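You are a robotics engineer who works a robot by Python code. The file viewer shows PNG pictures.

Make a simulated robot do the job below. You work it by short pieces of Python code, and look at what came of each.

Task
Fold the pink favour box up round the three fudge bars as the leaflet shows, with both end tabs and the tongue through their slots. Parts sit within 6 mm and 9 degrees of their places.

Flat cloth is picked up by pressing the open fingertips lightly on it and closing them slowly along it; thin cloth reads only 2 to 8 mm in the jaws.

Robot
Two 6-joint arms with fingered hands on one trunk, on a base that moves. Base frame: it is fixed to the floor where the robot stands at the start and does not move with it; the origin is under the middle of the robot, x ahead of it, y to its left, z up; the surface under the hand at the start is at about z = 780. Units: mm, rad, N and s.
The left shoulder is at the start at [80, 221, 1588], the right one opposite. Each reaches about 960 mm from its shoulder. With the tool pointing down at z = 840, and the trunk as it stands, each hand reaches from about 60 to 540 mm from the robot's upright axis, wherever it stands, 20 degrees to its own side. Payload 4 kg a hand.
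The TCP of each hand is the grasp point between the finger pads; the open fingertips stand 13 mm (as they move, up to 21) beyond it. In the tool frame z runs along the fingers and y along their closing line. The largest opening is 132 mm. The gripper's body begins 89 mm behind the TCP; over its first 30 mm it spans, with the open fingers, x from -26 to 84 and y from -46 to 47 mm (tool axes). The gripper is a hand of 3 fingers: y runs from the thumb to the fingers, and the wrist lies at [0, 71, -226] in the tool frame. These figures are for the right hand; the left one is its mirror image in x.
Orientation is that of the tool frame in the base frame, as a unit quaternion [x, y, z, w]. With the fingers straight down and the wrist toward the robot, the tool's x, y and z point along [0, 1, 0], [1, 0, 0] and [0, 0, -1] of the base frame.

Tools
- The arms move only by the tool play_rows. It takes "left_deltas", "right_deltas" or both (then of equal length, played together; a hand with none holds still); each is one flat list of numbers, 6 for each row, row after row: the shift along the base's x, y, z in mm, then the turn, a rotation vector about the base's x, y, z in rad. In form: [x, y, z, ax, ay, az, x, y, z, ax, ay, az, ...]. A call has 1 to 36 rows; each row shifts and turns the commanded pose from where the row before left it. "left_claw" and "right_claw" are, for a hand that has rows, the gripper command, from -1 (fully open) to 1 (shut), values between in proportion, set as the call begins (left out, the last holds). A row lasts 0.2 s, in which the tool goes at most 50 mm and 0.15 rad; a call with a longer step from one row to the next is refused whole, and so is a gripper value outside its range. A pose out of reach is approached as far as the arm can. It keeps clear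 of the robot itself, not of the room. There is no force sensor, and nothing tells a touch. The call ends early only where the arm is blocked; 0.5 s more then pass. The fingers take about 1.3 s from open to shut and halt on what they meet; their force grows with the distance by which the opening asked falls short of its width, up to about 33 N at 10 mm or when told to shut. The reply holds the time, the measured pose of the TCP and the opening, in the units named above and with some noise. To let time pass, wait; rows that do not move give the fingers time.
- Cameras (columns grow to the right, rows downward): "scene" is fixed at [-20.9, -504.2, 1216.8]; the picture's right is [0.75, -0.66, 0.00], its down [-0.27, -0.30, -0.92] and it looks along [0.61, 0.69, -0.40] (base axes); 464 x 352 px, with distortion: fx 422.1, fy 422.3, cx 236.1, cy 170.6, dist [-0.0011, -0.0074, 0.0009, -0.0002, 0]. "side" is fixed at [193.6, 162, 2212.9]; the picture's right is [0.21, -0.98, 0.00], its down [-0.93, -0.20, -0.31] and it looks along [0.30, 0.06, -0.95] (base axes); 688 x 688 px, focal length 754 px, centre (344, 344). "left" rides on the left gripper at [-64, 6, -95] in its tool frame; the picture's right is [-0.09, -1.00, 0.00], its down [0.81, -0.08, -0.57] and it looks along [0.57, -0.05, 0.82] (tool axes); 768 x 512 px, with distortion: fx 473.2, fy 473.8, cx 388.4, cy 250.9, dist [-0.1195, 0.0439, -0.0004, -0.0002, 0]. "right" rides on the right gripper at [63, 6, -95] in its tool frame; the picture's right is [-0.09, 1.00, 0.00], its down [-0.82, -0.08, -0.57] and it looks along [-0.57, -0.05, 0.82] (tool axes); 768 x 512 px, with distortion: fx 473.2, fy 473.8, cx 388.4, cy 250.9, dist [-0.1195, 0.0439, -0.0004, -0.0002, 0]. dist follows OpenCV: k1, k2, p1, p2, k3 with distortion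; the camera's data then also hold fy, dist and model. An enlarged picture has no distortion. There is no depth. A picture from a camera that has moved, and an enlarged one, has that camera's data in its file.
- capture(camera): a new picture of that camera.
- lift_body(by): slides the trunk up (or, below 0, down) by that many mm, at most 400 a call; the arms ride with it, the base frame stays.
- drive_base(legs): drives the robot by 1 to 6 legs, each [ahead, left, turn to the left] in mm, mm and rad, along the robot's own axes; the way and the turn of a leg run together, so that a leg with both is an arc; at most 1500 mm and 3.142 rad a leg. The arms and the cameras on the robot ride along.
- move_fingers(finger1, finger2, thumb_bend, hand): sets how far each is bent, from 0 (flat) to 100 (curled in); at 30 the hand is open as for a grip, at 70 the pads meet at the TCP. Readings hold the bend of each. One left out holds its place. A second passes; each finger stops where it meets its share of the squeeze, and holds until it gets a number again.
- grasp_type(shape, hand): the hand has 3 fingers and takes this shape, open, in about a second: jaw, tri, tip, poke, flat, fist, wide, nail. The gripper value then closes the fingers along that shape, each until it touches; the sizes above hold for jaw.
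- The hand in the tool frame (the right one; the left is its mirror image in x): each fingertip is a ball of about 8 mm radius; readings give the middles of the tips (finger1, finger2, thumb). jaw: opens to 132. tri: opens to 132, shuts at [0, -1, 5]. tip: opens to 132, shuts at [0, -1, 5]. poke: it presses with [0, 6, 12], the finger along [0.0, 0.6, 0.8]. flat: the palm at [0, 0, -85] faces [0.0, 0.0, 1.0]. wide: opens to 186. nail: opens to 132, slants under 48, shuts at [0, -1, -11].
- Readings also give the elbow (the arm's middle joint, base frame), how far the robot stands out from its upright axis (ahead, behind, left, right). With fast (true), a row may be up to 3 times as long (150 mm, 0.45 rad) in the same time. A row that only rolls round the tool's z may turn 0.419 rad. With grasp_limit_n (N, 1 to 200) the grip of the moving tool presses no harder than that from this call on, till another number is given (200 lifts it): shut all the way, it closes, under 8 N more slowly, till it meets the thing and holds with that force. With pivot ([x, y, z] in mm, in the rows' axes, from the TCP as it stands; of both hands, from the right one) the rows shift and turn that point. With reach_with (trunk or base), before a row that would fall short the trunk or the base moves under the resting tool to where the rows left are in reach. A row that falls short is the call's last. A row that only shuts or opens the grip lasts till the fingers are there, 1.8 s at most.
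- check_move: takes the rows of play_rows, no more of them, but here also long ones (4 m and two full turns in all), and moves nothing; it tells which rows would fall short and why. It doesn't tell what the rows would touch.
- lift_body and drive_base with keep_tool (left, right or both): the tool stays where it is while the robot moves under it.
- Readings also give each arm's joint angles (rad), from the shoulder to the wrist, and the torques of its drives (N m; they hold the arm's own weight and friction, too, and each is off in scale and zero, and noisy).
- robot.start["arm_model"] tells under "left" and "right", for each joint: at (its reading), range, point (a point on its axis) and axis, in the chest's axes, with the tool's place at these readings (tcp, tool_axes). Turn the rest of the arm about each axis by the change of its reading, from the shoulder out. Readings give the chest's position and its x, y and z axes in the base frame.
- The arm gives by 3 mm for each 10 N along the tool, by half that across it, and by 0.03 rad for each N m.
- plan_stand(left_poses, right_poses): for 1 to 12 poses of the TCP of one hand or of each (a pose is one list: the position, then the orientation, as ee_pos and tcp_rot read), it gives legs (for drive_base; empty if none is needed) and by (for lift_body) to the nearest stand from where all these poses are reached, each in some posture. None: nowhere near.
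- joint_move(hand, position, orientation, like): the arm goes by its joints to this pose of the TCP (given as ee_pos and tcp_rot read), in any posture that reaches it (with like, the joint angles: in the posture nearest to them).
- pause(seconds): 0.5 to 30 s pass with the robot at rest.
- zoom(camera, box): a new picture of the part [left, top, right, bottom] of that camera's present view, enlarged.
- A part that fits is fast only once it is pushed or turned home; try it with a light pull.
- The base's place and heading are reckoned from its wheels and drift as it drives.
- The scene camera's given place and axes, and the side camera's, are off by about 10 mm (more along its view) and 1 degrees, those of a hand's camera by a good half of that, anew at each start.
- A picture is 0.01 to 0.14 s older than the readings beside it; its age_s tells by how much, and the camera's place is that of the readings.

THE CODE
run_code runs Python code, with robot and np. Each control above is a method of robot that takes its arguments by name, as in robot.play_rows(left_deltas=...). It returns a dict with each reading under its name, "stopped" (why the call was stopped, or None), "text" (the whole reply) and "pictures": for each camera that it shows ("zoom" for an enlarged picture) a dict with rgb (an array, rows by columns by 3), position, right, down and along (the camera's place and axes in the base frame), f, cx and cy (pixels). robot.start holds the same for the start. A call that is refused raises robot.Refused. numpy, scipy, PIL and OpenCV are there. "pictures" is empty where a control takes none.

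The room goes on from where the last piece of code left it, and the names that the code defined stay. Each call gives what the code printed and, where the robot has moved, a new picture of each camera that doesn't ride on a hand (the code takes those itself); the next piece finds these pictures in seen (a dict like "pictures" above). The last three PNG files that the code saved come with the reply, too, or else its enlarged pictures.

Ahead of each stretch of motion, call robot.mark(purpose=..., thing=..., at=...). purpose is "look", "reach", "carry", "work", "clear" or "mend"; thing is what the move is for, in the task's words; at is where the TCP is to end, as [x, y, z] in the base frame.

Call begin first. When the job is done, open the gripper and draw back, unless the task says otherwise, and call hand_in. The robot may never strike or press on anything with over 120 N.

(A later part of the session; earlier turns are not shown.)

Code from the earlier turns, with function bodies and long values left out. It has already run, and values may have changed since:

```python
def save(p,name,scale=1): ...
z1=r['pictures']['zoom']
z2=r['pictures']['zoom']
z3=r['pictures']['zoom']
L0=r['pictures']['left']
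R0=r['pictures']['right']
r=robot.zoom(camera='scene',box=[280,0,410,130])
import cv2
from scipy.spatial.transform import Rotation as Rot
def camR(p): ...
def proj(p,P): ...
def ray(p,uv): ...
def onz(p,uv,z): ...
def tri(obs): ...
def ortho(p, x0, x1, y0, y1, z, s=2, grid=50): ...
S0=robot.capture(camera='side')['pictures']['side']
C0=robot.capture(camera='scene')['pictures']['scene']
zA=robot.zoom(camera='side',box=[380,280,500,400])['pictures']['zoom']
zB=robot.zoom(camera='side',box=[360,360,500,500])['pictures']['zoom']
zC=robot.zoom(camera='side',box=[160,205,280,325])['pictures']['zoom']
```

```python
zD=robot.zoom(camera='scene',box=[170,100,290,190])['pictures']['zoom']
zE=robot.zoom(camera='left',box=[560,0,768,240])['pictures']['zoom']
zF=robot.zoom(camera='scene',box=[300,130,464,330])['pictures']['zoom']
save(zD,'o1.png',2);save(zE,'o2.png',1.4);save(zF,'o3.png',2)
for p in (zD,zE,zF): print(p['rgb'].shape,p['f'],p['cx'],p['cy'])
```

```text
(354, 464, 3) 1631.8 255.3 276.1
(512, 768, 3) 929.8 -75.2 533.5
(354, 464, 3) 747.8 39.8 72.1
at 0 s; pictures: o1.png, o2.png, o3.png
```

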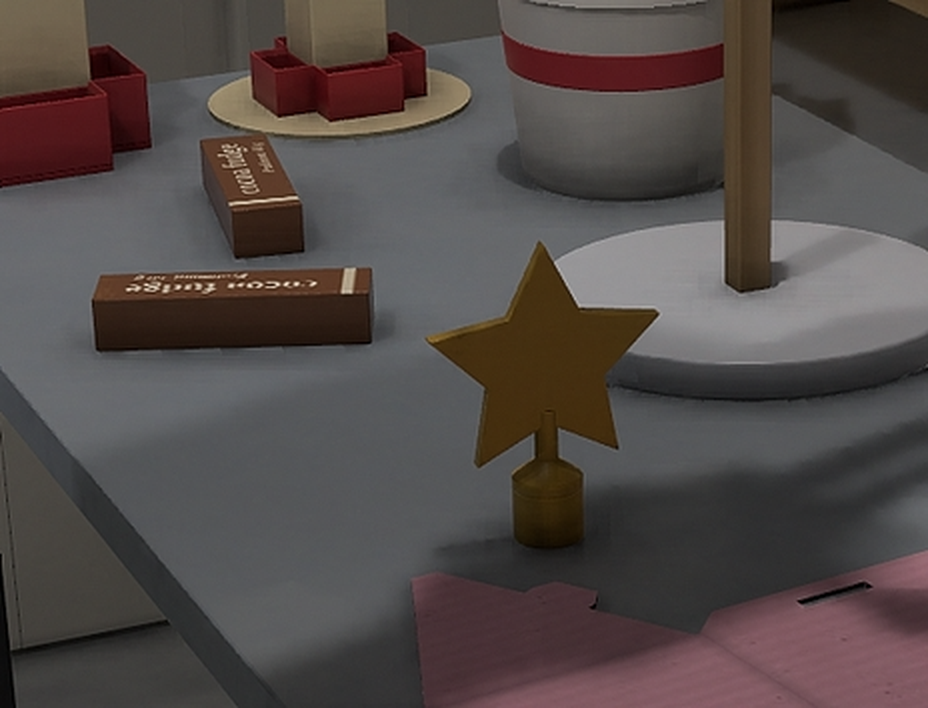

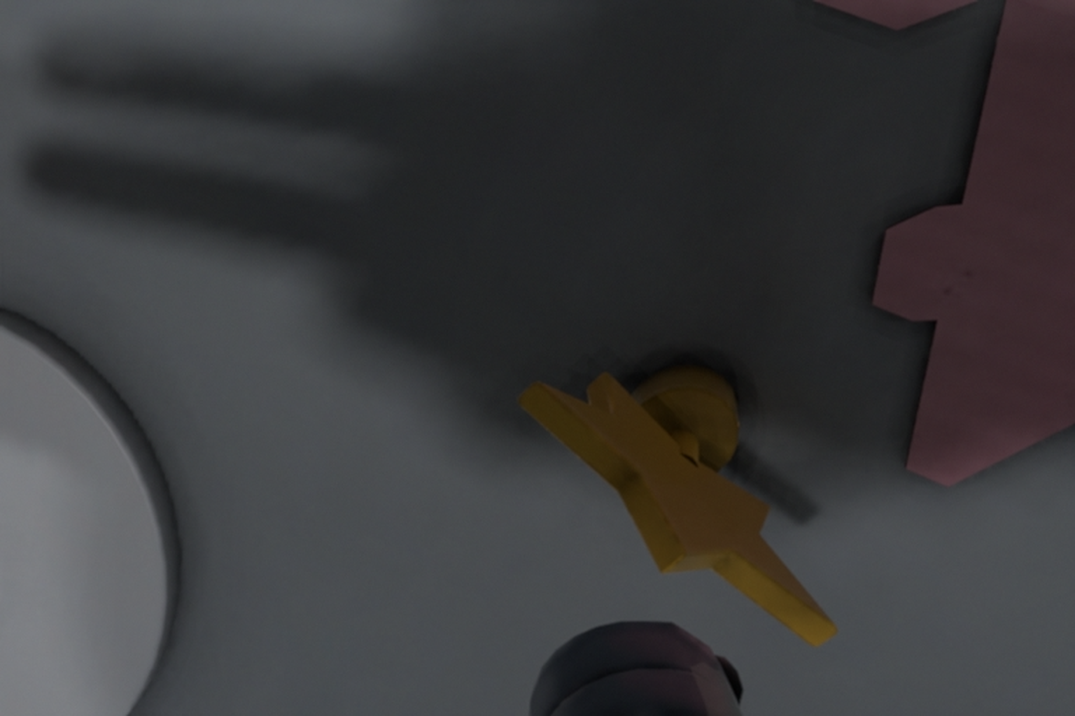

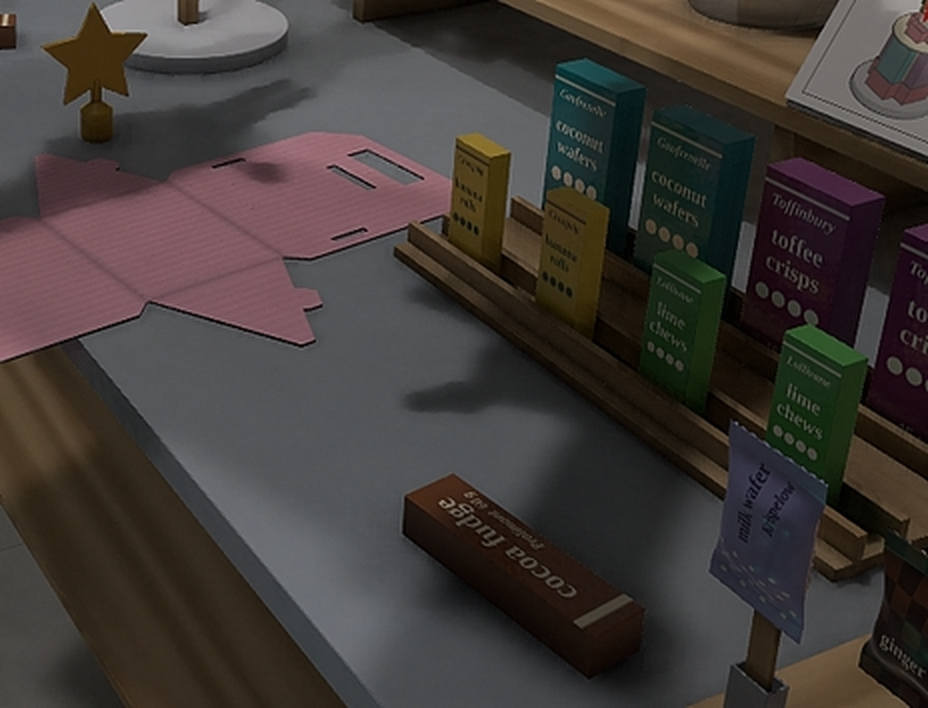

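```python
zG=robot.zoom(camera='left',box=[365,270,575,430])['pictures']['zoom']
zH=robot.zoom(camera='right',box=[100,180,300,330])['pictures']['zoom']
zI=robot.zoom(camera='side',box=[530,430,645,545])['pictures']['zoom']
save(zG,'o1.png',1.4);save(zH,'o2.png',1.4);save(zI,'o3.png',1.4)
```

```text
at 0 s; pictures: o1.png, o2.png, o3.png
```

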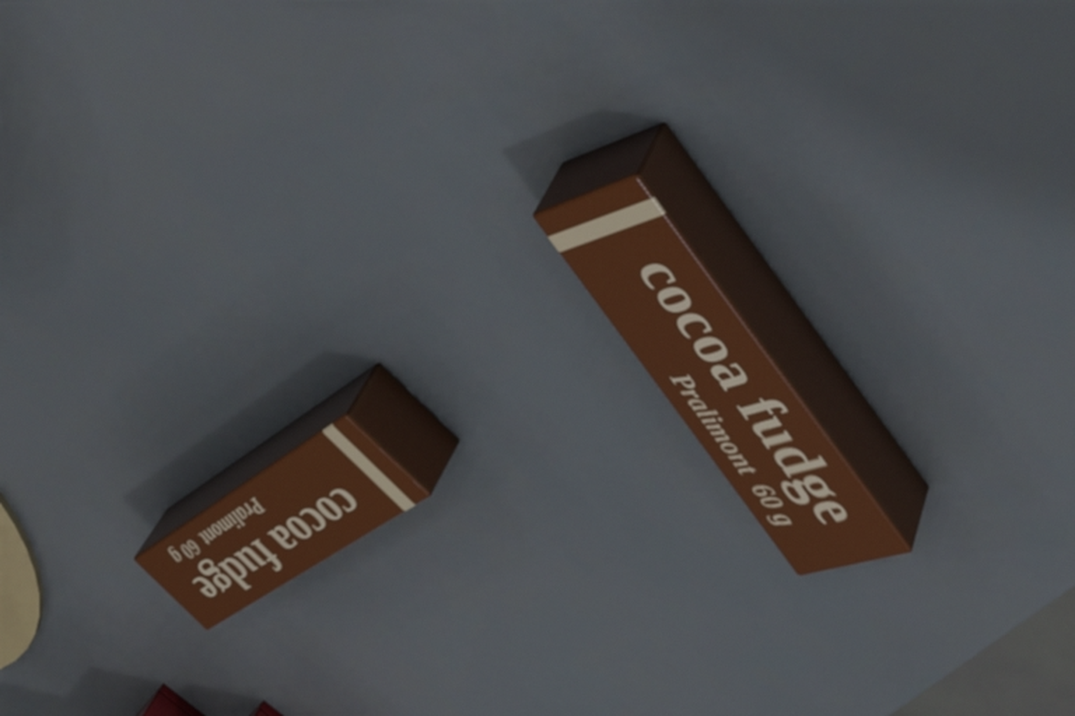

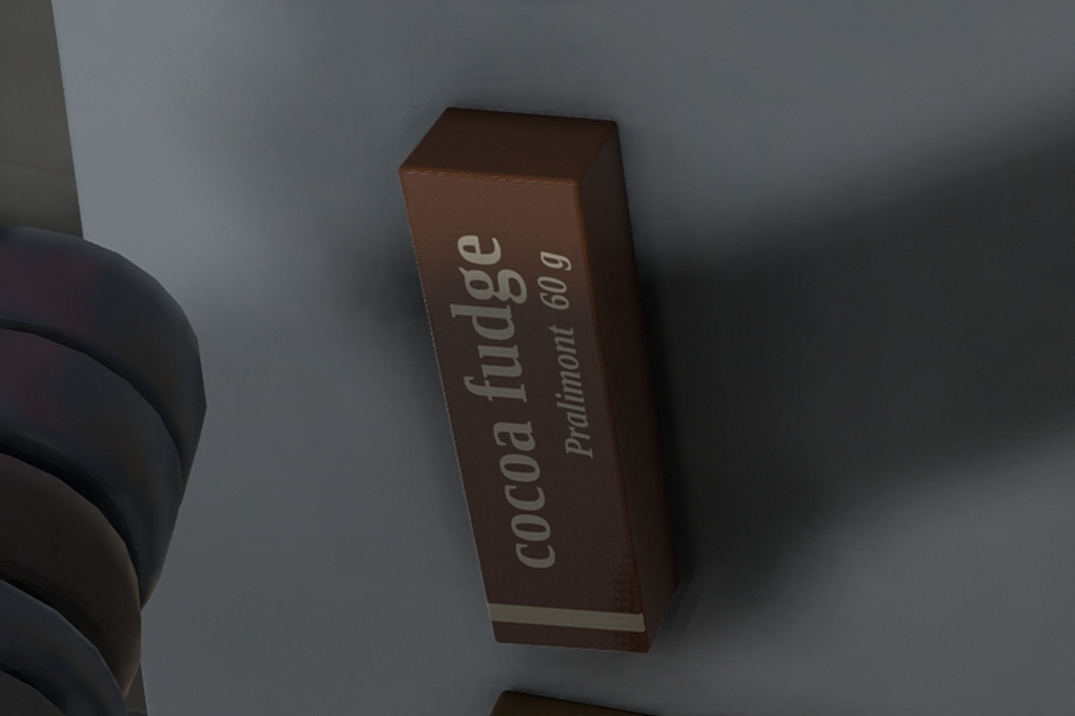

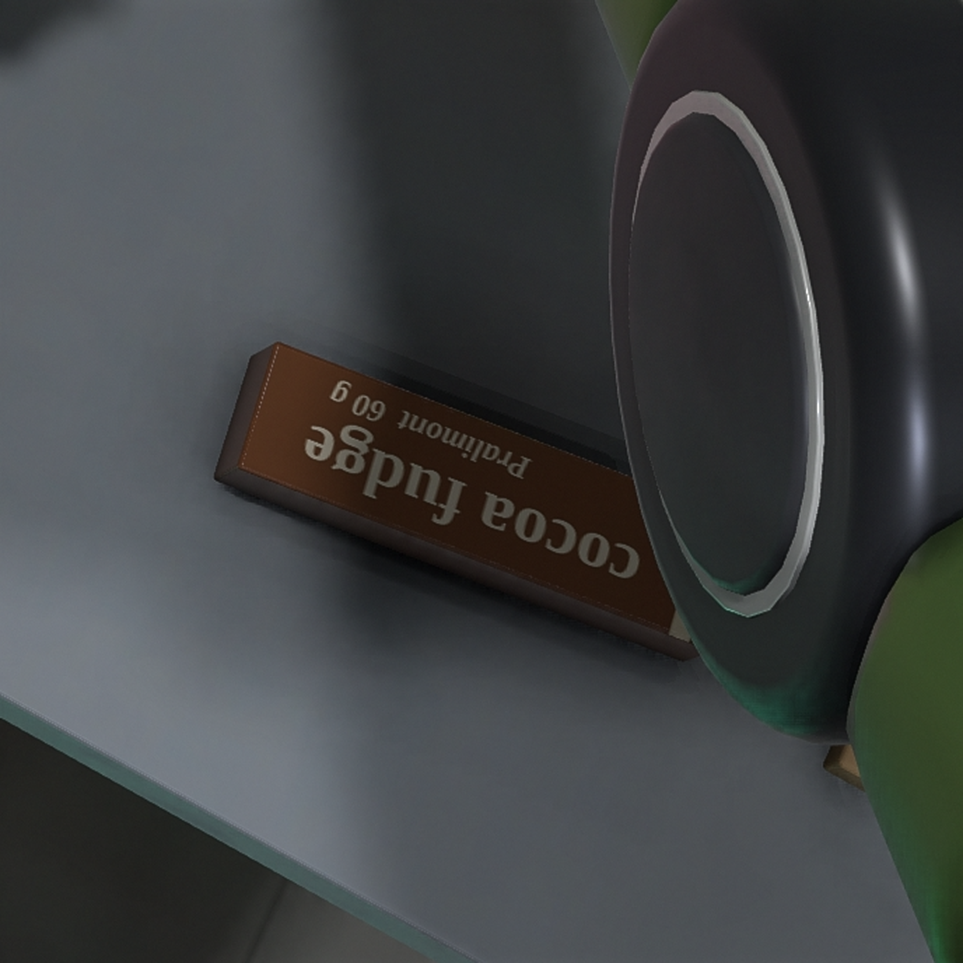

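```python
from scipy.optimize import least_squares
np.set_printoptions(precision=2,suppress=True,linewidth=160)
def corr(p,c):
    # c: 3 shift (camera axes), 3 rot (camera axes)
    q=dict(p); R=camR(p); q['position']=p['position']+R.T@c[:3]
    R2=Rot.from_rotvec(c[3:6]).as_matrix()@R
    q['right'],q['down'],q['along']=R2; return q
pts=dict(BL=(634,155.5),BR=(610.7,25.7),FR=(511,44),FL=(535,174),b1=(648,164),b2=(770.3,141.7),b3=(790.5,112.2),b4=(772.3,10.5),b5=(743,-9.5),b6=(620.5,12.7),
 h1=(774.7,93.5),h2=(764.2,34),h3=(745.3,37.5),h4=(756,97),s1=(737.2,92.7),s2=(729.3,48),s3=(721.3,49.5),s4=(729.3,94.2),
 l1=(699.5,146),l2=(698.6,140.8),l3=(672,145.8),l4=(672.8,151),r1=(676.3,16.7),r2=(675.4,11.5),r3=(648.6,16.4),r4=(649.5,21.6),
 t0=(608.8,26),t1=(585.4,-5.6),t2=(588.8,-8.3),t3=(592.7,-16.3),t4=(583.1,-29),t5=(574.3,-27.7),t6=(570.8,-25),t7=(549.7,-52.3),t8=(540.2,-50.6),t9=(512.8,43.6),
 f1=(497.2,35.5),f2=(400.8,53.2),g1=(410,108.2),g2=(400.8,109.8),g3=(390.3,119.1),g4=(395.4,146.8),g5=(408.8,151.5),g6=(417.8,149.9))
c0=np.mean([pts[k] for k in('BL','BR','FR','FL')],0); a0=np.radians(-10.3)
eu=np.array([np.cos(a0),np.sin(a0)]); ev=np.array([-eu[1],eu[0]])
print(c0)
for k,v in pts.items(): d=np.array(v)-c0; print(k,round(d@eu,1),round(d@ev,1),end=' | ')
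```

```text
[572.67  99.8 ]
BL 50.4 65.8 | BR 50.7 -66.1 | FR -50.7 -65.9 | FL -50.3 66.3 | b1 62.6 76.6 | b2 186.9 76.6 | b3 212.1 51.1 | b4 212.4 -52.2 | b5 187.1 -77.1 | b6 62.6 -77.1 | h1 199.9 29.9 | h2 200.2 -30.5 | h3 181.0 -30.4 | h4 180.9 30.0 | s1 163.1 22.4 | s2 163.4 -23.0 | s3 155.2 -22.9 | s4 155.1 22.5 | l1 116.5 68.1 | l2 116.6 62.9 | l3 89.5 63.0 | l4 89.4 68.3 | r1 116.8 -63.2 | r2 116.9 -68.5 | r3 89.6 -68.5 | r4 89.6 -63.2 | t0 48.7 -66.2 | t1 31.4 -101.4 | t2 35.2 -103.5 | t3 40.5 -110.6 | t4 33.3 -124.9 | t5 24.4 -125.2 | t6 20.5 -123.1 | t7 4.6 -153.8 | t8 -5.1 -153.8 | t9 -48.9 -66.0 | f1 -62.8 -76.8 | f2 -160.8 -76.6 | g1 -161.6 -20.8 | g2 -170.9 -20.9 | g3 -182.9 -13.6 | g4 -182.8 14.5 | g5 -170.5 21.6 | g6 -161.3 21.6 |
at 0 s; pictures: none, as the robot has not moved
```

```python
def Rz(a): return Rot.from_rotvec([0,0,a]).as_matrix()
def Rx(a): return Rot.from_rotvec([a,0,0]).as_matrix()
def Ry(a): return Rot.from_rotvec([0,a,0]).as_matrix()
OB=[] # (cam, pic, uv, kind, local)
def addbar(cam,p,s,name,L):
    for uv,l in L: OB.append((cam,p,(np.array(uv,float)+0.5)/s-0.5,name,np.array(l if len(l)==3 else (*l,1),float)))
addbar('side',zC,1.4,'A',[((771,553),(1,1)),((837,638),(1,-1)),((482,882),(-1,-1)),((415,797),(-1,1)),((493,913),(-1,-1,0)),((847,670),(1,-1,0))])
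addbar('side',zC,1.4,'B',[((471,377),(1,1)),((390,457),(1,-1)),((169,128),(-1,1)),((89,207),(-1,-1)),((405,491),(1,-1,0)),((485,411),(1,1,0))])
addbar('left',zG,1.4,'A',[((534,214),(1,1)),((638,178),(1,-1)),((911,551),(-1,-1)),((800,575),(-1,1)),((563,162),(1,1,0)),((666,123),(1,-1,0)),((928,488),(-1,-1,0))])
addbar('left',zG,1.4,'B',[((347,413),(1,1)),((429,495),(1,-1)),((207,629),(-1,-1)),((135,558),(-1,1)),((379,363),(1,1,0)),((459,440),(1,-1,0))])
addbar('scene',zD,2,'A',[((372,295),(1,-1)),((372,268),(1,1)),((92,300),(-1,-1)),((101,274),(-1,1)),((96,350),(-1,-1,0)),((372,342),(1,-1,0))])
addbar('scene',zD,2,'B',[((232,212),(1,-1)),((302,207),(1,1)),((266,133),(-1,1)),((201,138),(-1,-1)),((235,257),(1,-1,0)),((305,252),(1,1,0))])
addbar('right',zH,1.4,'C',[((400,168),(-1,-1)),((580,181),(-1,1)),((649,653),(1,1)),((496,642),(1,-1)),((449,107),(-1,-1,0)),((616,121),(-1,1,0)),((679,582),(1,1,0))])
addbar('side',zI,1.4,'C',[((277,342),(-1,1)),((240,468),(-1,-1)),((215,479),(-1,-1,0)),((250,357),(-1,1,0)),((685,660),(1,-1,0))])
addbar('scene',zF,2,'C',[((403,494),(-1,-1)),((453,473),(-1,1)),((645,606),(1,1)),((592,633),(1,-1)),((402,531),(-1,-1,0)),((589,677),(1,-1,0)),((641,648),(1,1,0))])
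loc={k:np.array([(np.array(v)-c0)@eu,(np.array(v)-c0)@ev,2.]) for k,v in pts.items()}
for k,v in pts.items():
    p=zA if v[0]>605 else zB
    OB.append(('side',p,proj(p,[*v,782]),'box',loc[k]))
def addbox(cam,p,s,L):
    for uv,l in L: OB.append((cam,p,(np.array(uv,float)+0.5)/s-0.5,'box',np.array([*l,2.])))
addbox('left',zE,1.4,[((907,468),(4.8,153.8)),((948,487),(-4.8,153.8)),((872,305),(33.3,124.9)),((885,230),(40.5,110.6)),((962,204),(31.4,101.4)),((936,321),(20.5,123.1)),((897,30),(62.6,76.8))])
addbox('scene',zD,2,[((411,578),(-4.8,153.8)),((437,572),(4.8,153.8)),((562,582),(33.3,124.9)),((597,593),(40.5,110.6)),((712,611),(62.6,76.8))])
addbox('scene',zF,2,[((301,345),(-4.8,-153.8)),((315,340),(4.8,-153.8)),((322,303),(33.3,-124.9)),((317,290),(40.5,-110.6)),((306,258),(62.6,-76.8)),((141,314),(-62.7,-76.8)),((365,136),(212.2,51.6)),((312,131),(187,76.8))])
addbox('scene',z3,1,[((106,261),(-161.2,-76.7)),((24,182),(-161.2,76.7)),((29,218),(-182.9,14)),((44,234),(-182.9,-14))])
addbox('right',R0,1.4,[((337,13),(-4.8,-153.8)),((360,15),(4.8,-153.8))])
cams=['side','scene','left','right']
def unpack(x):
    d={c:x[6*i:6*i+6] for i,c in enumerate(cams)}
    d['A'],d['B'],d['C'],d['box']=x[24:27],x[27:30],x[30:33],x[33:36]; d['dim']=x[36:39]; d['zt']=x[39]; d['sc']=x[40]; return d
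def wp(d,name,l):
    q=d[name]
    l2=l*[d['sc'],d['sc'],1] if name=='box' else l*d['dim']*[.5,.5,1]
    return Rz(q[2])@l2+[q[0],q[1],d['zt']]
def res(x):
    d=unpack(x); r=[]
    for cam,p,uv,name,l in OB:
        r+=list((proj(corr(p,d[cam]),wp(d,name,l))-uv)/1.0)
    for c,(sp,sr) in zip(cams,[(7,.012),(7,.012),(3.5,.007),(3.5,.007)]):
        r+=list(d[c][:3]/sp)+list(d[c][3:]/sr)
    r.append((d['zt']-780)/3); return np.array(r)
x0=np.r_[np.zeros(24),700,487,-.73,795,605,-2.05,460,-245,-1.65,572.7,99.8,a0,108,30,22,780,1]
sol=least_squares(res,x0,loss='soft_l1',x_scale='jac'); D=unpack(sol.x)
cov=np.linalg.inv(sol.jac.T@sol.jac); sd=unpack(np.sqrt(np.diag(cov)))
np.set_printoptions(precision=3)
for k in D: print(k,D[k],sd[k])
print(np.std(sol.fun),np.abs(sol.fun).max())
```

```text
side [-0.707  3.118  8.236 -0.     0.004 -0.012] [4.473 4.244 8.424 0.002 0.003 0.005]
scene [-3.214 -3.232 -4.087  0.005  0.011 -0.024] [4.984 3.012 5.924 0.001 0.005 0.003]
left [-1.91   5.346 -8.36  -0.004 -0.009 -0.006] [3.074 3.913 3.089 0.004 0.004 0.005]
right [ 2.296 -0.543  2.526 -0.011 -0.009  0.003] [3.292 2.972 3.112 0.005 0.007 0.005]
A [696.884 490.935  -0.727] [4.096 4.866 0.006]
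B [793.175 606.407  -2.084] [4.639 5.604 0.006]
C [ 449.645 -235.411   -1.748] [3.498 3.53  0.006]
box [568.021 106.794  -0.19 ] [3.196 3.4   0.005]
dim [107.824  29.298  21.096] [0.721 0.232 0.242]
zt 778.1810686114977 3.0956170269316026
sc 0.9940779098263586 0.006423076439328936
0.6688991244197161 3.1775365046827915
at 0 s; pictures: none, as the robot has not moved
```

```python
AM=robot.start['arm_model']
def fk(h,q,full=False):
    m=AM[h]; R=np.eye(3); t=np.zeros(3); P=[];A=[]
    for i in range(7):
        a=np.array(m['axis'][i]); p=np.array(m['point'][i])
        P.append(R@p+t); A.append(R@a)
        if i==2: continue
        a=a/np.linalg.norm(a); Ri=Rot.from_rotvec(a*(q[i]-m['at'][i])).as_matrix()
        t=R@(p-Ri@p)+t; R=R@Ri
    T=R@np.array(m['tcp'])+t; M=R@Rot.from_matrix(np.array(m['tool_axes']).T).as_matrix()
    return (T,M,np.array(P),np.array(A)) if full else (T,M)
idx=[0,1,3,4,5,6]
def ik(h,T,M,q0,it=60):
    q=np.array(q0,float); rg=np.array(AM[h]['range'])
    for _ in range(it):
        t,m,P,A=fk(h,q,True)
        e=np.r_[T-t,300*Rot.from_matrix(M@m.T).as_rotvec()]
        if np.linalg.norm(e)<0.05: break
        J=np.array([np.r_[np.cross(A[i],t-P[i]),300*A[i]] for i in idx]).T
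        dq=np.linalg.solve(J.T@J+100*np.eye(6),J.T@e); s=min(1,0.4/np.abs(dq).max())
        q[idx]+=dq*s; q=np.clip(q,rg[:,0],rg[:,1])
    return q,np.linalg.norm(e)
def tochest(stand,P,M):
    x,y,th,z=stand; R=Rz(th)
    return R.T@(np.array(P,float)-[x,y,0])-[7,0,z],R.T@M
R0m=np.array([[0,1,0],[1,0,0],[0,0,-1.]]).T
def ori(yaw,tilt=0,tdir=0):
    # yaw: azimuth of tool y (deg). tilt: fingers lean toward azimuth tdir (deg)
    M=Rz(np.radians(yaw))@R0m
    ax=np.array([np.sin(np.radians(tdir)),-np.cos(np.radians(tdir)),0])
    return Rot.from_rotvec(ax*np.radians(tilt)).as_matrix()@M
def marg(h,q):
    rg=np.array(AM[h]['range'])[idx]; return np.min(np.r_[q[idx]-rg[:,0],rg[:,1]-q[idx]])
def ikw(h,stand,P,M,q0=None):
    T,M2=tochest(stand,P,M); best=None
    seeds=[q0] if q0 is not None else [[0,.5,0,1.,0,-1.5,r] for r in(0,1.6,-1.6,2.8,-2.8)]
    for s in seeds:
        q,e=ik(h,T,M2,s)
        if best is None or e<best[1]-0.1: best=(q,e)
        if e<0.1: break
    return best
print(ori(0,30,0)[:,2])
np.set_printoptions(precision=2)
for stand in [(0,0,0,1400),(0,0,0,1300),(80,150,-.19,1400),(100,200,-.19,1350),(110,230,-.25,1350)]:
    print(stand)
    for nm,h,P,yaws in [('A','left',(697,491,795),(-42,138,48,-132)),('B','left',(793,606,795),(-29.4,150.6,60.6,-119.4)),('C','right',(450,-235,795),(-10,80,-100)),('boxL','left',(568,107,800),(-11,79,-101,169)),('boxR','right',(568,107,800),(-11,79,-101,169))]:
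        s=''
        for y in yaws:
            q,e=ikw(h,stand,P,ori(y)); s+=f' {y}:'+(f'ok m{marg(h,q):.2f} q6={q[5]:.2f} q7={q[6]:.2f}|' if e<1 else f'X{e:.0f}|')
        print('  ',nm,s)
```

```text
[ 0.5    0.    -0.866]
(0, 0, 0, 1400)
   A  -42:X77| 138:X32| 48:X105| -132:ok m0.36 q6=-0.64 q7=-2.35|
   B  -29.4:X187| 150.6:X137| 60.6:X201| -119.4:X133|
   C  -10:X140| 80:ok m0.16 q6=-1.85 q7=-1.38| -100:ok m0.32 q6=-1.68 q7=1.59|
   boxL  -11:X54| 79:ok m0.36 q6=-1.65 q7=1.50| -101:ok m0.32 q6=-1.69 q7=-1.44| 169:X27|
   boxR  -11:X21| 79:X22| -101:ok m0.89 q6=-1.10 q7=2.11| 169:ok m0.90 q6=-1.11 q7=-2.10|
(0, 0, 0, 1300)
   A  -42:X39| 138:ok m0.60 q6=-1.31 q7=1.77| 48:X55| -132:ok m0.42 q6=-1.03 q7=-2.59|
   B  -29.4:X162| 150.6:X91| 60.6:X173| -119.4:X78|
   C  -10:X321| 80:X22| -100:ok m0.10 q6=-1.90 q7=1.79|
   boxL  -11:X207| 79:ok m0.14 q6=-1.86 q7=1.69| -101:ok m0.10 q6=-1.91 q7=-1.63| 169:X30|
   boxR  -11:X22| 79:X23| -101:ok m0.65 q6=-1.35 q7=2.27| 169:ok m0.65 q6=-1.36 q7=-2.27|
(80, 150, -0.19, 1400)
   A  -42:ok m0.12 q6=-1.89 q7=-0.96| 138:ok m0.69 q6=-1.32 q7=1.93| 48:X4| -132:ok m0.61 q6=-1.08 q7=-2.39|
   B  -29.4:X60| 150.6:ok m0.46 q6=-0.99 q7=1.81| 60.6:X77| -119.4:ok m0.64 q6=-0.88 q7=-2.15|
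   C  -10:X135| 80:ok m0.40 q6=-1.61 q7=-1.68| -100:ok m0.09 q6=-1.92 q7=1.29|
   boxL  -11:X91| 79:ok m0.52 q6=-1.49 q7=1.82| -101:ok m0.06 q6=-1.95 q7=-1.18| 169:ok m0.40 q6=-1.07 q7=-2.60|
   boxR  -11:X35| 79:ok m0.04 q6=-1.97 q7=-0.97| -101:ok m0.67 q6=-1.34 q7=1.98| 169:ok m0.63 q6=-1.13 q7=-2.37|
(100, 200, -0.19, 1350)
   A  -42:X42| 138:ok m0.59 q6=-1.41 q7=2.11| 48:X85| -132:ok m0.63 q6=-1.27 q7=-2.37|
   B  -29.4:X13| 150.6:ok m0.78 q6=-1.22 q7=2.09| 60.6:X19| -119.4:ok m0.76 q6=-1.15 q7=-2.25|
   C  -10:X188| 80:ok m0.38 q6=-1.63 q7=-1.89| -100:X38|
   boxL  -11:X132| 79:ok m0.48 q6=-1.52 q7=2.00| -101:X37| 169:ok m0.48 q6=-1.24 q7=-2.52|
   boxR  -11:X134| 79:X37| -101:ok m0.48 q6=-1.53 q7=2.00| 169:ok m0.47 q6=-1.24 q7=-2.53|
(110, 230, -0.25, 1350)
   A  -42:X63| 138:ok m0.60 q6=-1.41 q7=2.15| 48:X96| -132:ok m0.67 q6=-1.31 q7=-2.33|
   B  -29.4:ok m0.12 q6=-1.89 q7=-0.78| 150.6:ok m0.75 q6=-1.26 q7=2.14| 60.6:ok m0.11 q6=-1.90 q7=0.68| -119.4:ok m0.76 q6=-1.21 q7=-2.25|
   C  -10:X171| 80:ok m0.42 q6=-1.58 q7=-1.94| -100:X45|
   boxL  -11:X122| 79:ok m0.52 q6=-1.49 q7=2.06| -101:X51| 169:ok m0.55 q6=-1.27 q7=-2.45|
   boxR  -11:X146| 79:X27| -101:ok m0.44 q6=-1.57 q7=1.95| 169:ok m0.40 q6=-1.22 q7=-2.60|
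at 0 s; pictures: none, as the robot has not moved
```

```python
zt1=robot.zoom(camera='right',box=[20,210,150,340])['pictures']['zoom']
zt2=robot.zoom(camera='right',box=[620,120,768,290])['pictures']['zoom']
zt3=robot.zoom(camera='scene',box=[312,50,390,125])['pictures']['zoom']
def draw_ball(im,p,P,r,s,col=(255,255,0)):
    d=P-p['position']; L=np.linalg.norm(d); d/=L; a=np.cross(d,[0.3,0.2,1]); a/=np.linalg.norm(a); b=np.cross(d,a)
    th=np.linspace(0,2*np.pi,60); C=P-d*r*r/L+r*np.sqrt(1-r*r/L/L)*(np.outer(np.cos(th),a)+np.outer(np.sin(th),b))
    cv2.polylines(im,[np.round(((proj(p,C)+.5)*s-.5)*16).astype(np.int32)],True,col,1,cv2.LINE_AA,4)
def big(p,s,gam=1):
    im=cv2.resize(p['rgb'],None,fx=s,fy=s,interpolation=cv2.INTER_CUBIC)
    return (255*(im/255.)**gam).astype(np.uint8)
def tips(r,h):
    return np.array(r[h+'_fingertips'])@Rot.from_quat(r[h+'_tcp_rot']).as_matrix().T+r[h+'_ee_pos']
for n,p,cam,s in (('o1',zt1,'right',1.3),('o2',zt2,'right',1.3),('o3',zt3,'scene',2.2)):
    im=big(p,s,0.6)
    for P in tips(robot.start,'right'):
        draw_ball(im,p,P,8,s); draw_ball(im,corr(p,D[cam]),P,8,s,(255,0,0))
    save(im,n+'.png')
```

```text
at 0 s; pictures: o1.png, o2.png, o3.png
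```

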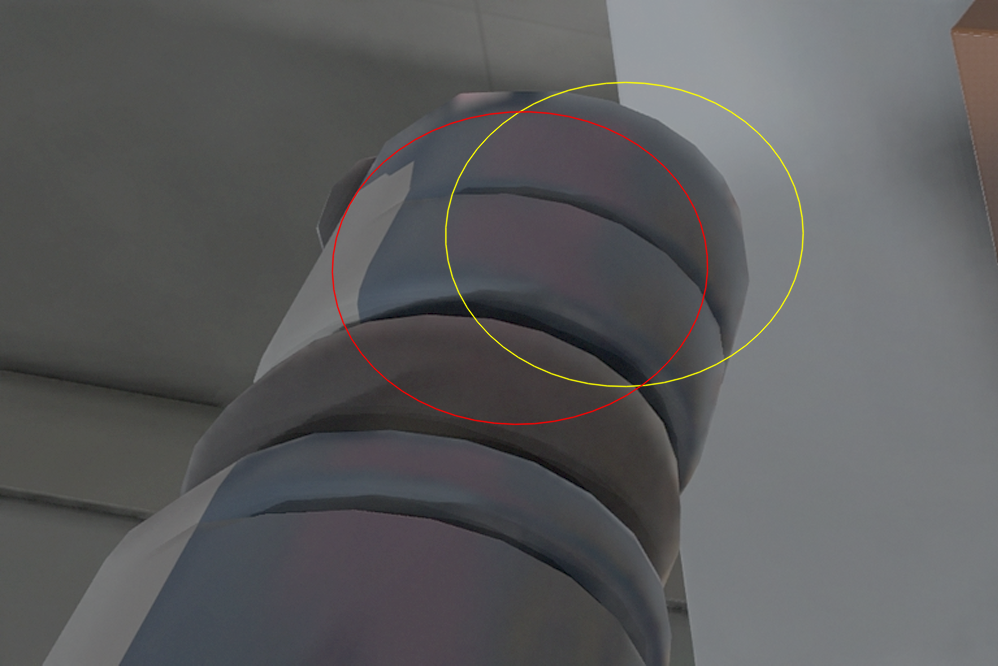

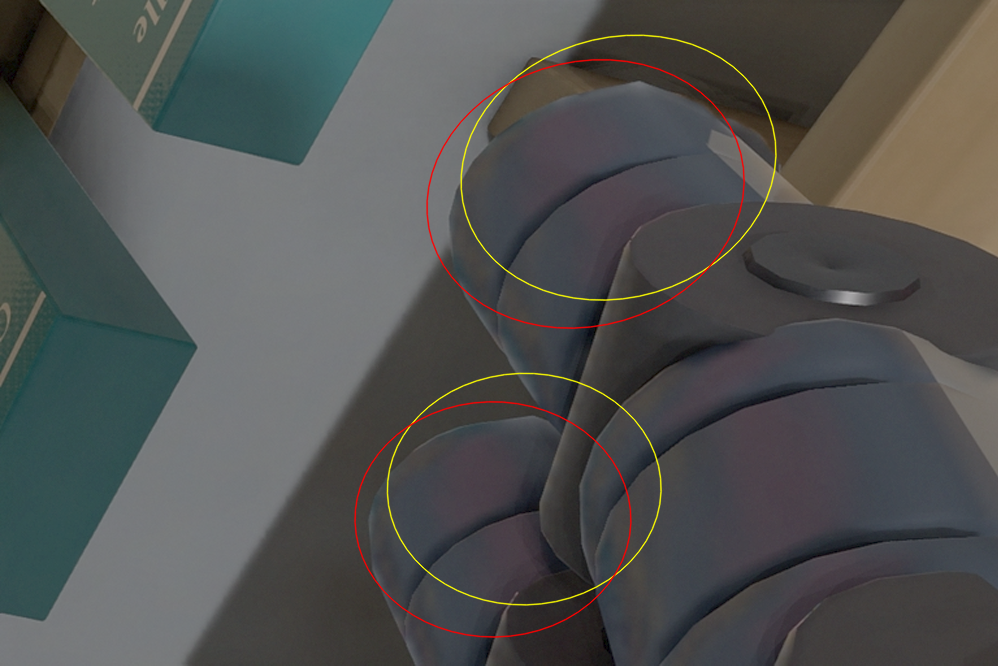

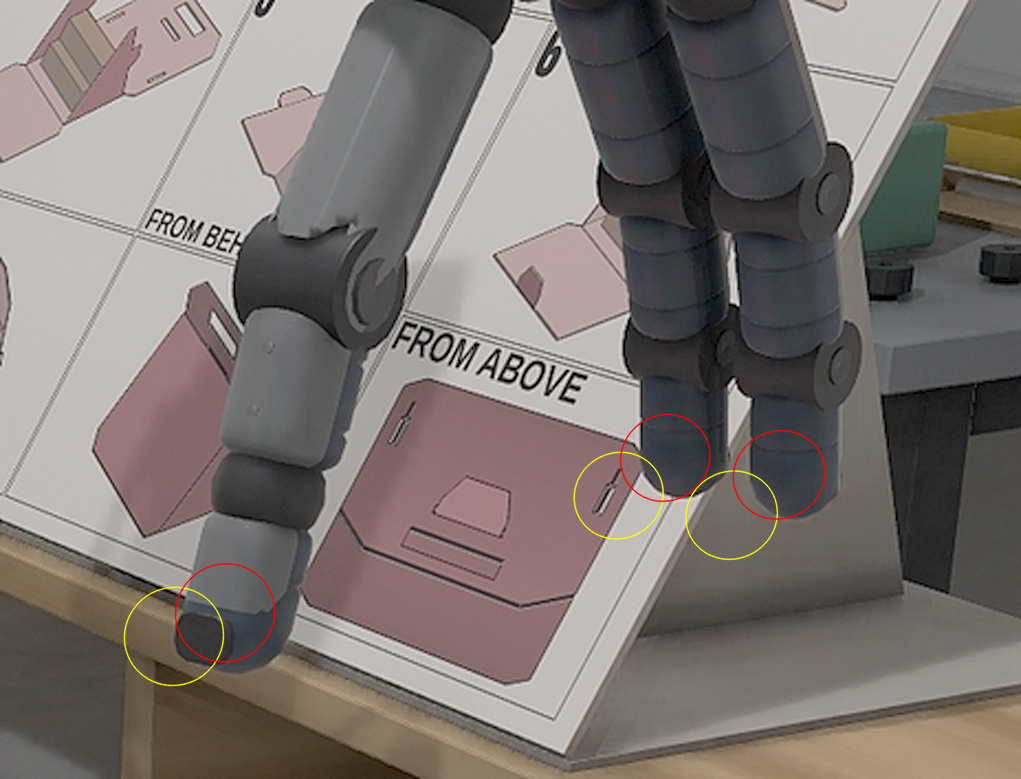

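```python
zt4=robot.zoom(camera='left',box=[30,100,180,270])['pictures']['zoom']
zt5=robot.zoom(camera='left',box=[590,190,720,320])['pictures']['zoom']
zt6=robot.zoom(camera='scene',box=[232,0,310,70])['pictures']['zoom']
for n,p,cam,s in (('o1',zt4,'left',1.3),('o2',zt5,'left',1.3),('o3',zt6,'scene',2.2)):
    im=big(p,s,0.6)
    for P in tips(robot.start,'left'):
        draw_ball(im,p,P,8,s); draw_ball(im,corr(p,D[cam]),P,8,s,(255,0,0))
    save(im,n+'.png')
```

```text
at 0 s; pictures: o1.png, o2.png, o3.png
```

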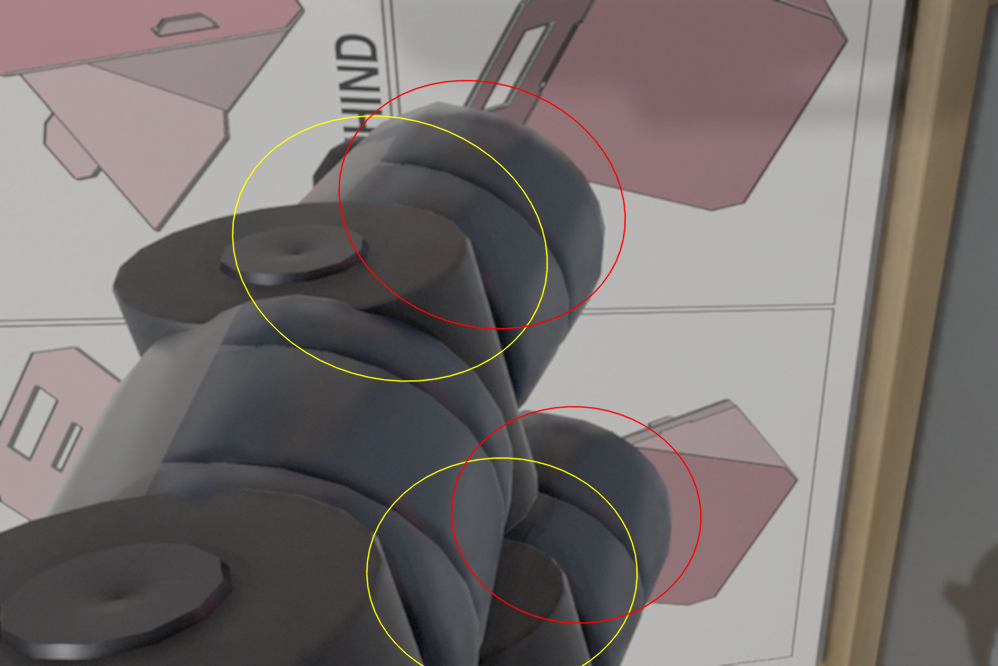

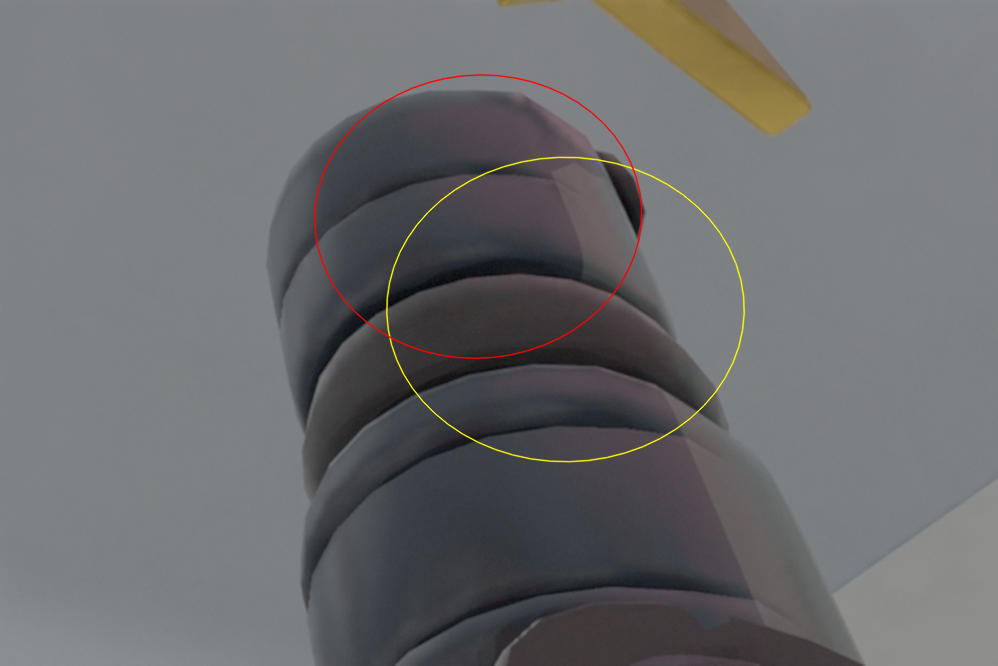

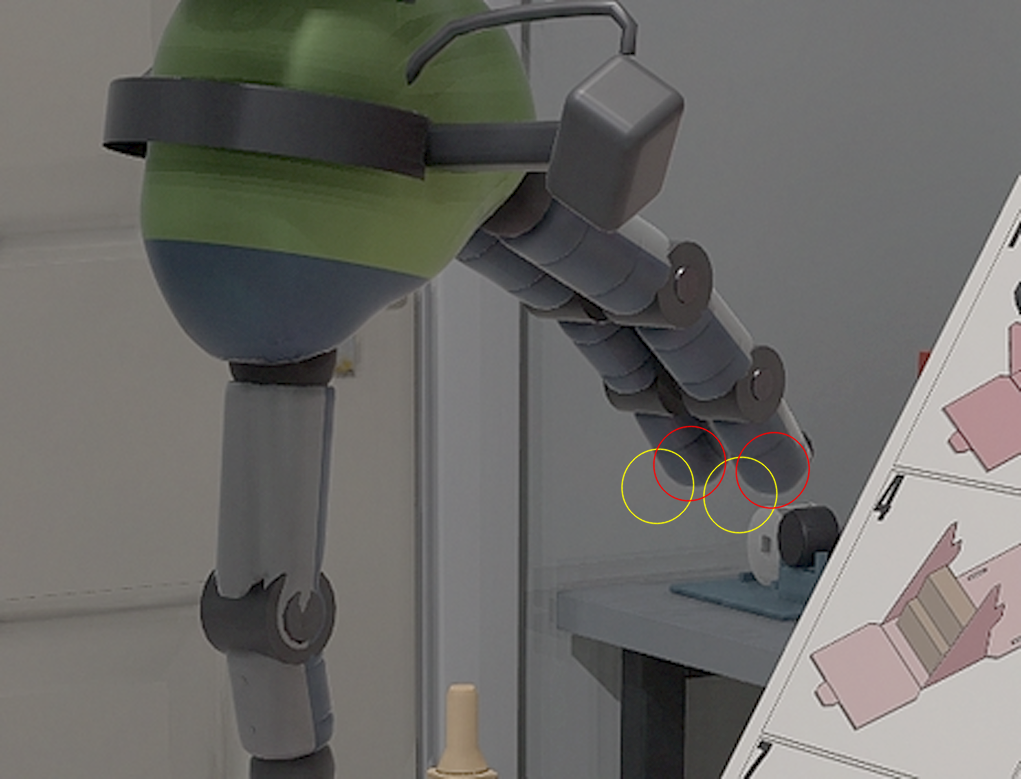

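```python
KN=[] # known points: cam,pic,uv,P,sigma_px
def addk(cam,p,s,uv,P,sig_mm=1.0):
    dist=np.linalg.norm(P-p['position']); KN.append((cam,p,(np.array(uv,float)+.5)/s-.5,np.array(P),sig_mm*p['f']/dist))
tr=tips(robot.start,'right'); tl=tips(robot.start,'left')
addk('scene',zt3,2.2,(238,620),tr[2]);addk('scene',zt3,2.2,(683,455),tr[0]);addk('scene',zt3,2.2,(795,474),tr[1])
addk('right',zt1,1.3,(550,255),tr[2]);addk('right',zt2,1.3,(615,210),tr[0]);addk('right',zt2,1.3,(510,530),tr[1])
addk('left',zt5,1.3,(448,240),tl[2]);addk('left',zt4,1.3,(455,220),tl[0]);addk('left',zt4,1.3,(548,520),tl[1])
addk('scene',zt6,2.2,(772,464),tl[0]);addk('scene',zt6,2.2,(690,456),tl[1])
def res2(x):
    d=unpack(x); r=list(res(x))
    for cam,p,uv,P,sg in KN: r+=list((proj(corr(p,d[cam]),P)-uv)/sg)
    return np.array(r)
sol=least_squares(res2,sol.x,loss='soft_l1',x_scale='jac'); D=unpack(sol.x)
cov=np.linalg.inv(sol.jac.T@sol.jac); sd=unpack(np.sqrt(np.diag(cov)))
np.set_printoptions(precision=3)
for k in D: print(k,D[k],sd[k])
print(sol.fun[-22:])
np.set_printoptions(precision=1)
def cc(cam,p): return corr(p,D[cam])
def px(uv,s): return (np.array(uv,float)+.5)/s-.5
for nm,a,b in [('top',(540,241),(668,571)),('left',(428,338),(828,638)),('right',(658,312),(528,392)),('lowleft',(476,466),(766,510)),('lowright',(618,448),(603,378))]:
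    print('star',nm,tri([(cc('scene',zD),px(a,2)),(cc('left',zE),px(b,1.4))]))
print('pole top',tri([(cc('scene',zt6),px((461,685),2.2)),(cc('left',L0),px((308,457),1.4)),(cc('side',z1),(126,512))]))
print('yellow top',tri([(cc('scene',zF),px((482,143),2)),(cc('right',R0),px((655,68),1.4)),(cc('side',z2),(620,222))]))
print('teal top',tri([(cc('scene',zF),px((598,74),2)),(cc('right',R0),px((875,135),1.4))]))
print('bag',tri([(cc('scene',zF),px((731,421),2)),(cc('right',R0),px((210,683),1.4))]),tri([(cc('scene',zF),px((731,421),2)),(cc('right',R0),px((203,650),1.4))]))
print('lantern',tri([(cc('scene',C0),(171,86)),(cc('side',S0),(99,210))]))
for uv in [(270,458),(607,521)]: print('pegbase',onz(cc('right',R0),px(uv,1.4),790))
print('rack',onz(cc('side',z2),(511,263),790),onz(cc('right',R0),px((465,462),1.4),790))
for uv in [(360,563),(578,686)]: print('edge',onz(cc('side',z2),uv,779))
print(onz(cc('side',S0),(66,253),779))
```

```text
side [-1.359  3.458 20.139 -0.     0.002 -0.014] [3.401 3.393 4.688 0.002 0.002 0.002]
scene [-5.598 -4.893  3.604  0.006  0.009 -0.025] [2.561 1.479 3.353 0.001 0.002 0.002]
left [ 0.077  4.677 -8.054 -0.005 -0.009 -0.008] [0.746 0.688 0.764 0.002 0.003 0.002]
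right [ 1.183 -1.053  2.921 -0.014 -0.006  0.001] [0.956 0.735 0.695 0.002 0.004 0.003]
A [695.906 487.079  -0.729] [1.204 1.844 0.004]
B [791.515 601.166  -2.087] [1.565 2.278 0.003]
C [ 449.318 -231.788   -1.75 ] [1.447 1.202 0.003]
box [567.377 106.93   -0.193] [0.857 0.74  0.002]
dim [106.757  29.029  20.909] [0.452 0.172 0.209]
zt 780.2170212476203 1.2337982958571927
sc 0.9847061776480985 0.003741299767539884
[-0.129 -1.181 -0.991  0.192 -0.331 -0.189  0.077  1.865 -0.661 -0.391  0.282 -0.061 -0.346 -0.719 -0.021 -0.032  0.289  0.621  0.67   0.084  0.247  0.398]
star top (array([650.2, 255.3, 883.5]), [array([0., 0.]), array([0., 0.])])
star left (array([614.7, 270.8, 855.4]), [array([0.5, 0.2]), array([0.4, 1.1])])
star right (array([684.7, 236.8, 854.9]), [array([-0.5, -0.1]), array([-0.4, -1. ])])
star lowleft (array([627.4, 263.6, 808.8]), [array([0.8, 0.3]), array([0.6, 1.6])])
star lowright (array([670.7, 242.3, 809. ]), [array([-0.6, -0.1]), array([-0.5, -1.3])])
pole top (array([ 843.3,  351.2, 1017. ]), [array([0.6, 1.4]), array([-1. ,  1.6]), array([0.4, 0.4])])
yellow top (array([664.7, -60.8, 868.2]), [array([1.1, 0.1]), array([-4.8, -2.1]), array([ 0.6, -2.9])])
teal top (array([739.3, -83.8, 895.6]), [array([-0.9,  0.4]), array([1.4, 1.7])])
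bag (array([ 416.9, -329.5,  932.7]), [array([12.1, -4.6]), array([-6.6, -8.5])]) (array([ 418.2, -321.8,  924.7]), [array([ 0.1, -0. ]), array([-0., -0.])])
lantern (array([782.8, 767.3, 896. ]), [array([-1.1,  0.2]), array([ 1.4, -1.5])])
pegbase [ 417.  -305.6  790. ]
pegbase [ 645.  -386.9  790. ]
rack [650.8 -11.2 790. ] [ 551.1 -319.2  790. ]
edge [451.   49.8 779. ]
edge [404.3 -87.8 779. ]
[724.  861.3 779. ]
at 0 s; pictures: none, as the robot has not moved
```

```python
p4=robot.zoom(camera='side',box=[260,20,374,134])['pictures']['zoom']
p6=robot.zoom(camera='side',box=[385,75,499,189])['pictures']['zoom']
p3=robot.zoom(camera='side',box=[400,35,514,149])['pictures']['zoom']
def crop(p,box,s,gam=1):
    im=p['rgb'][box[1]:box[3],box[0]:box[2]]
    im=cv2.resize(im,None,fx=s,fy=s,interpolation=cv2.INTER_CUBIC)
    return (255*(im/255.)**gam).astype(np.uint8)
save(crop(p4,(160,170,540,400),3,.7),'o1.png'); save(crop(p6,(190,210,490,470),3.5,.7),'o2.png'); save(crop(p3,(150,230,560,470),3,.7),'o3.png')
```

```text
at 0 s; pictures: o1.png, o2.png, o3.png
```

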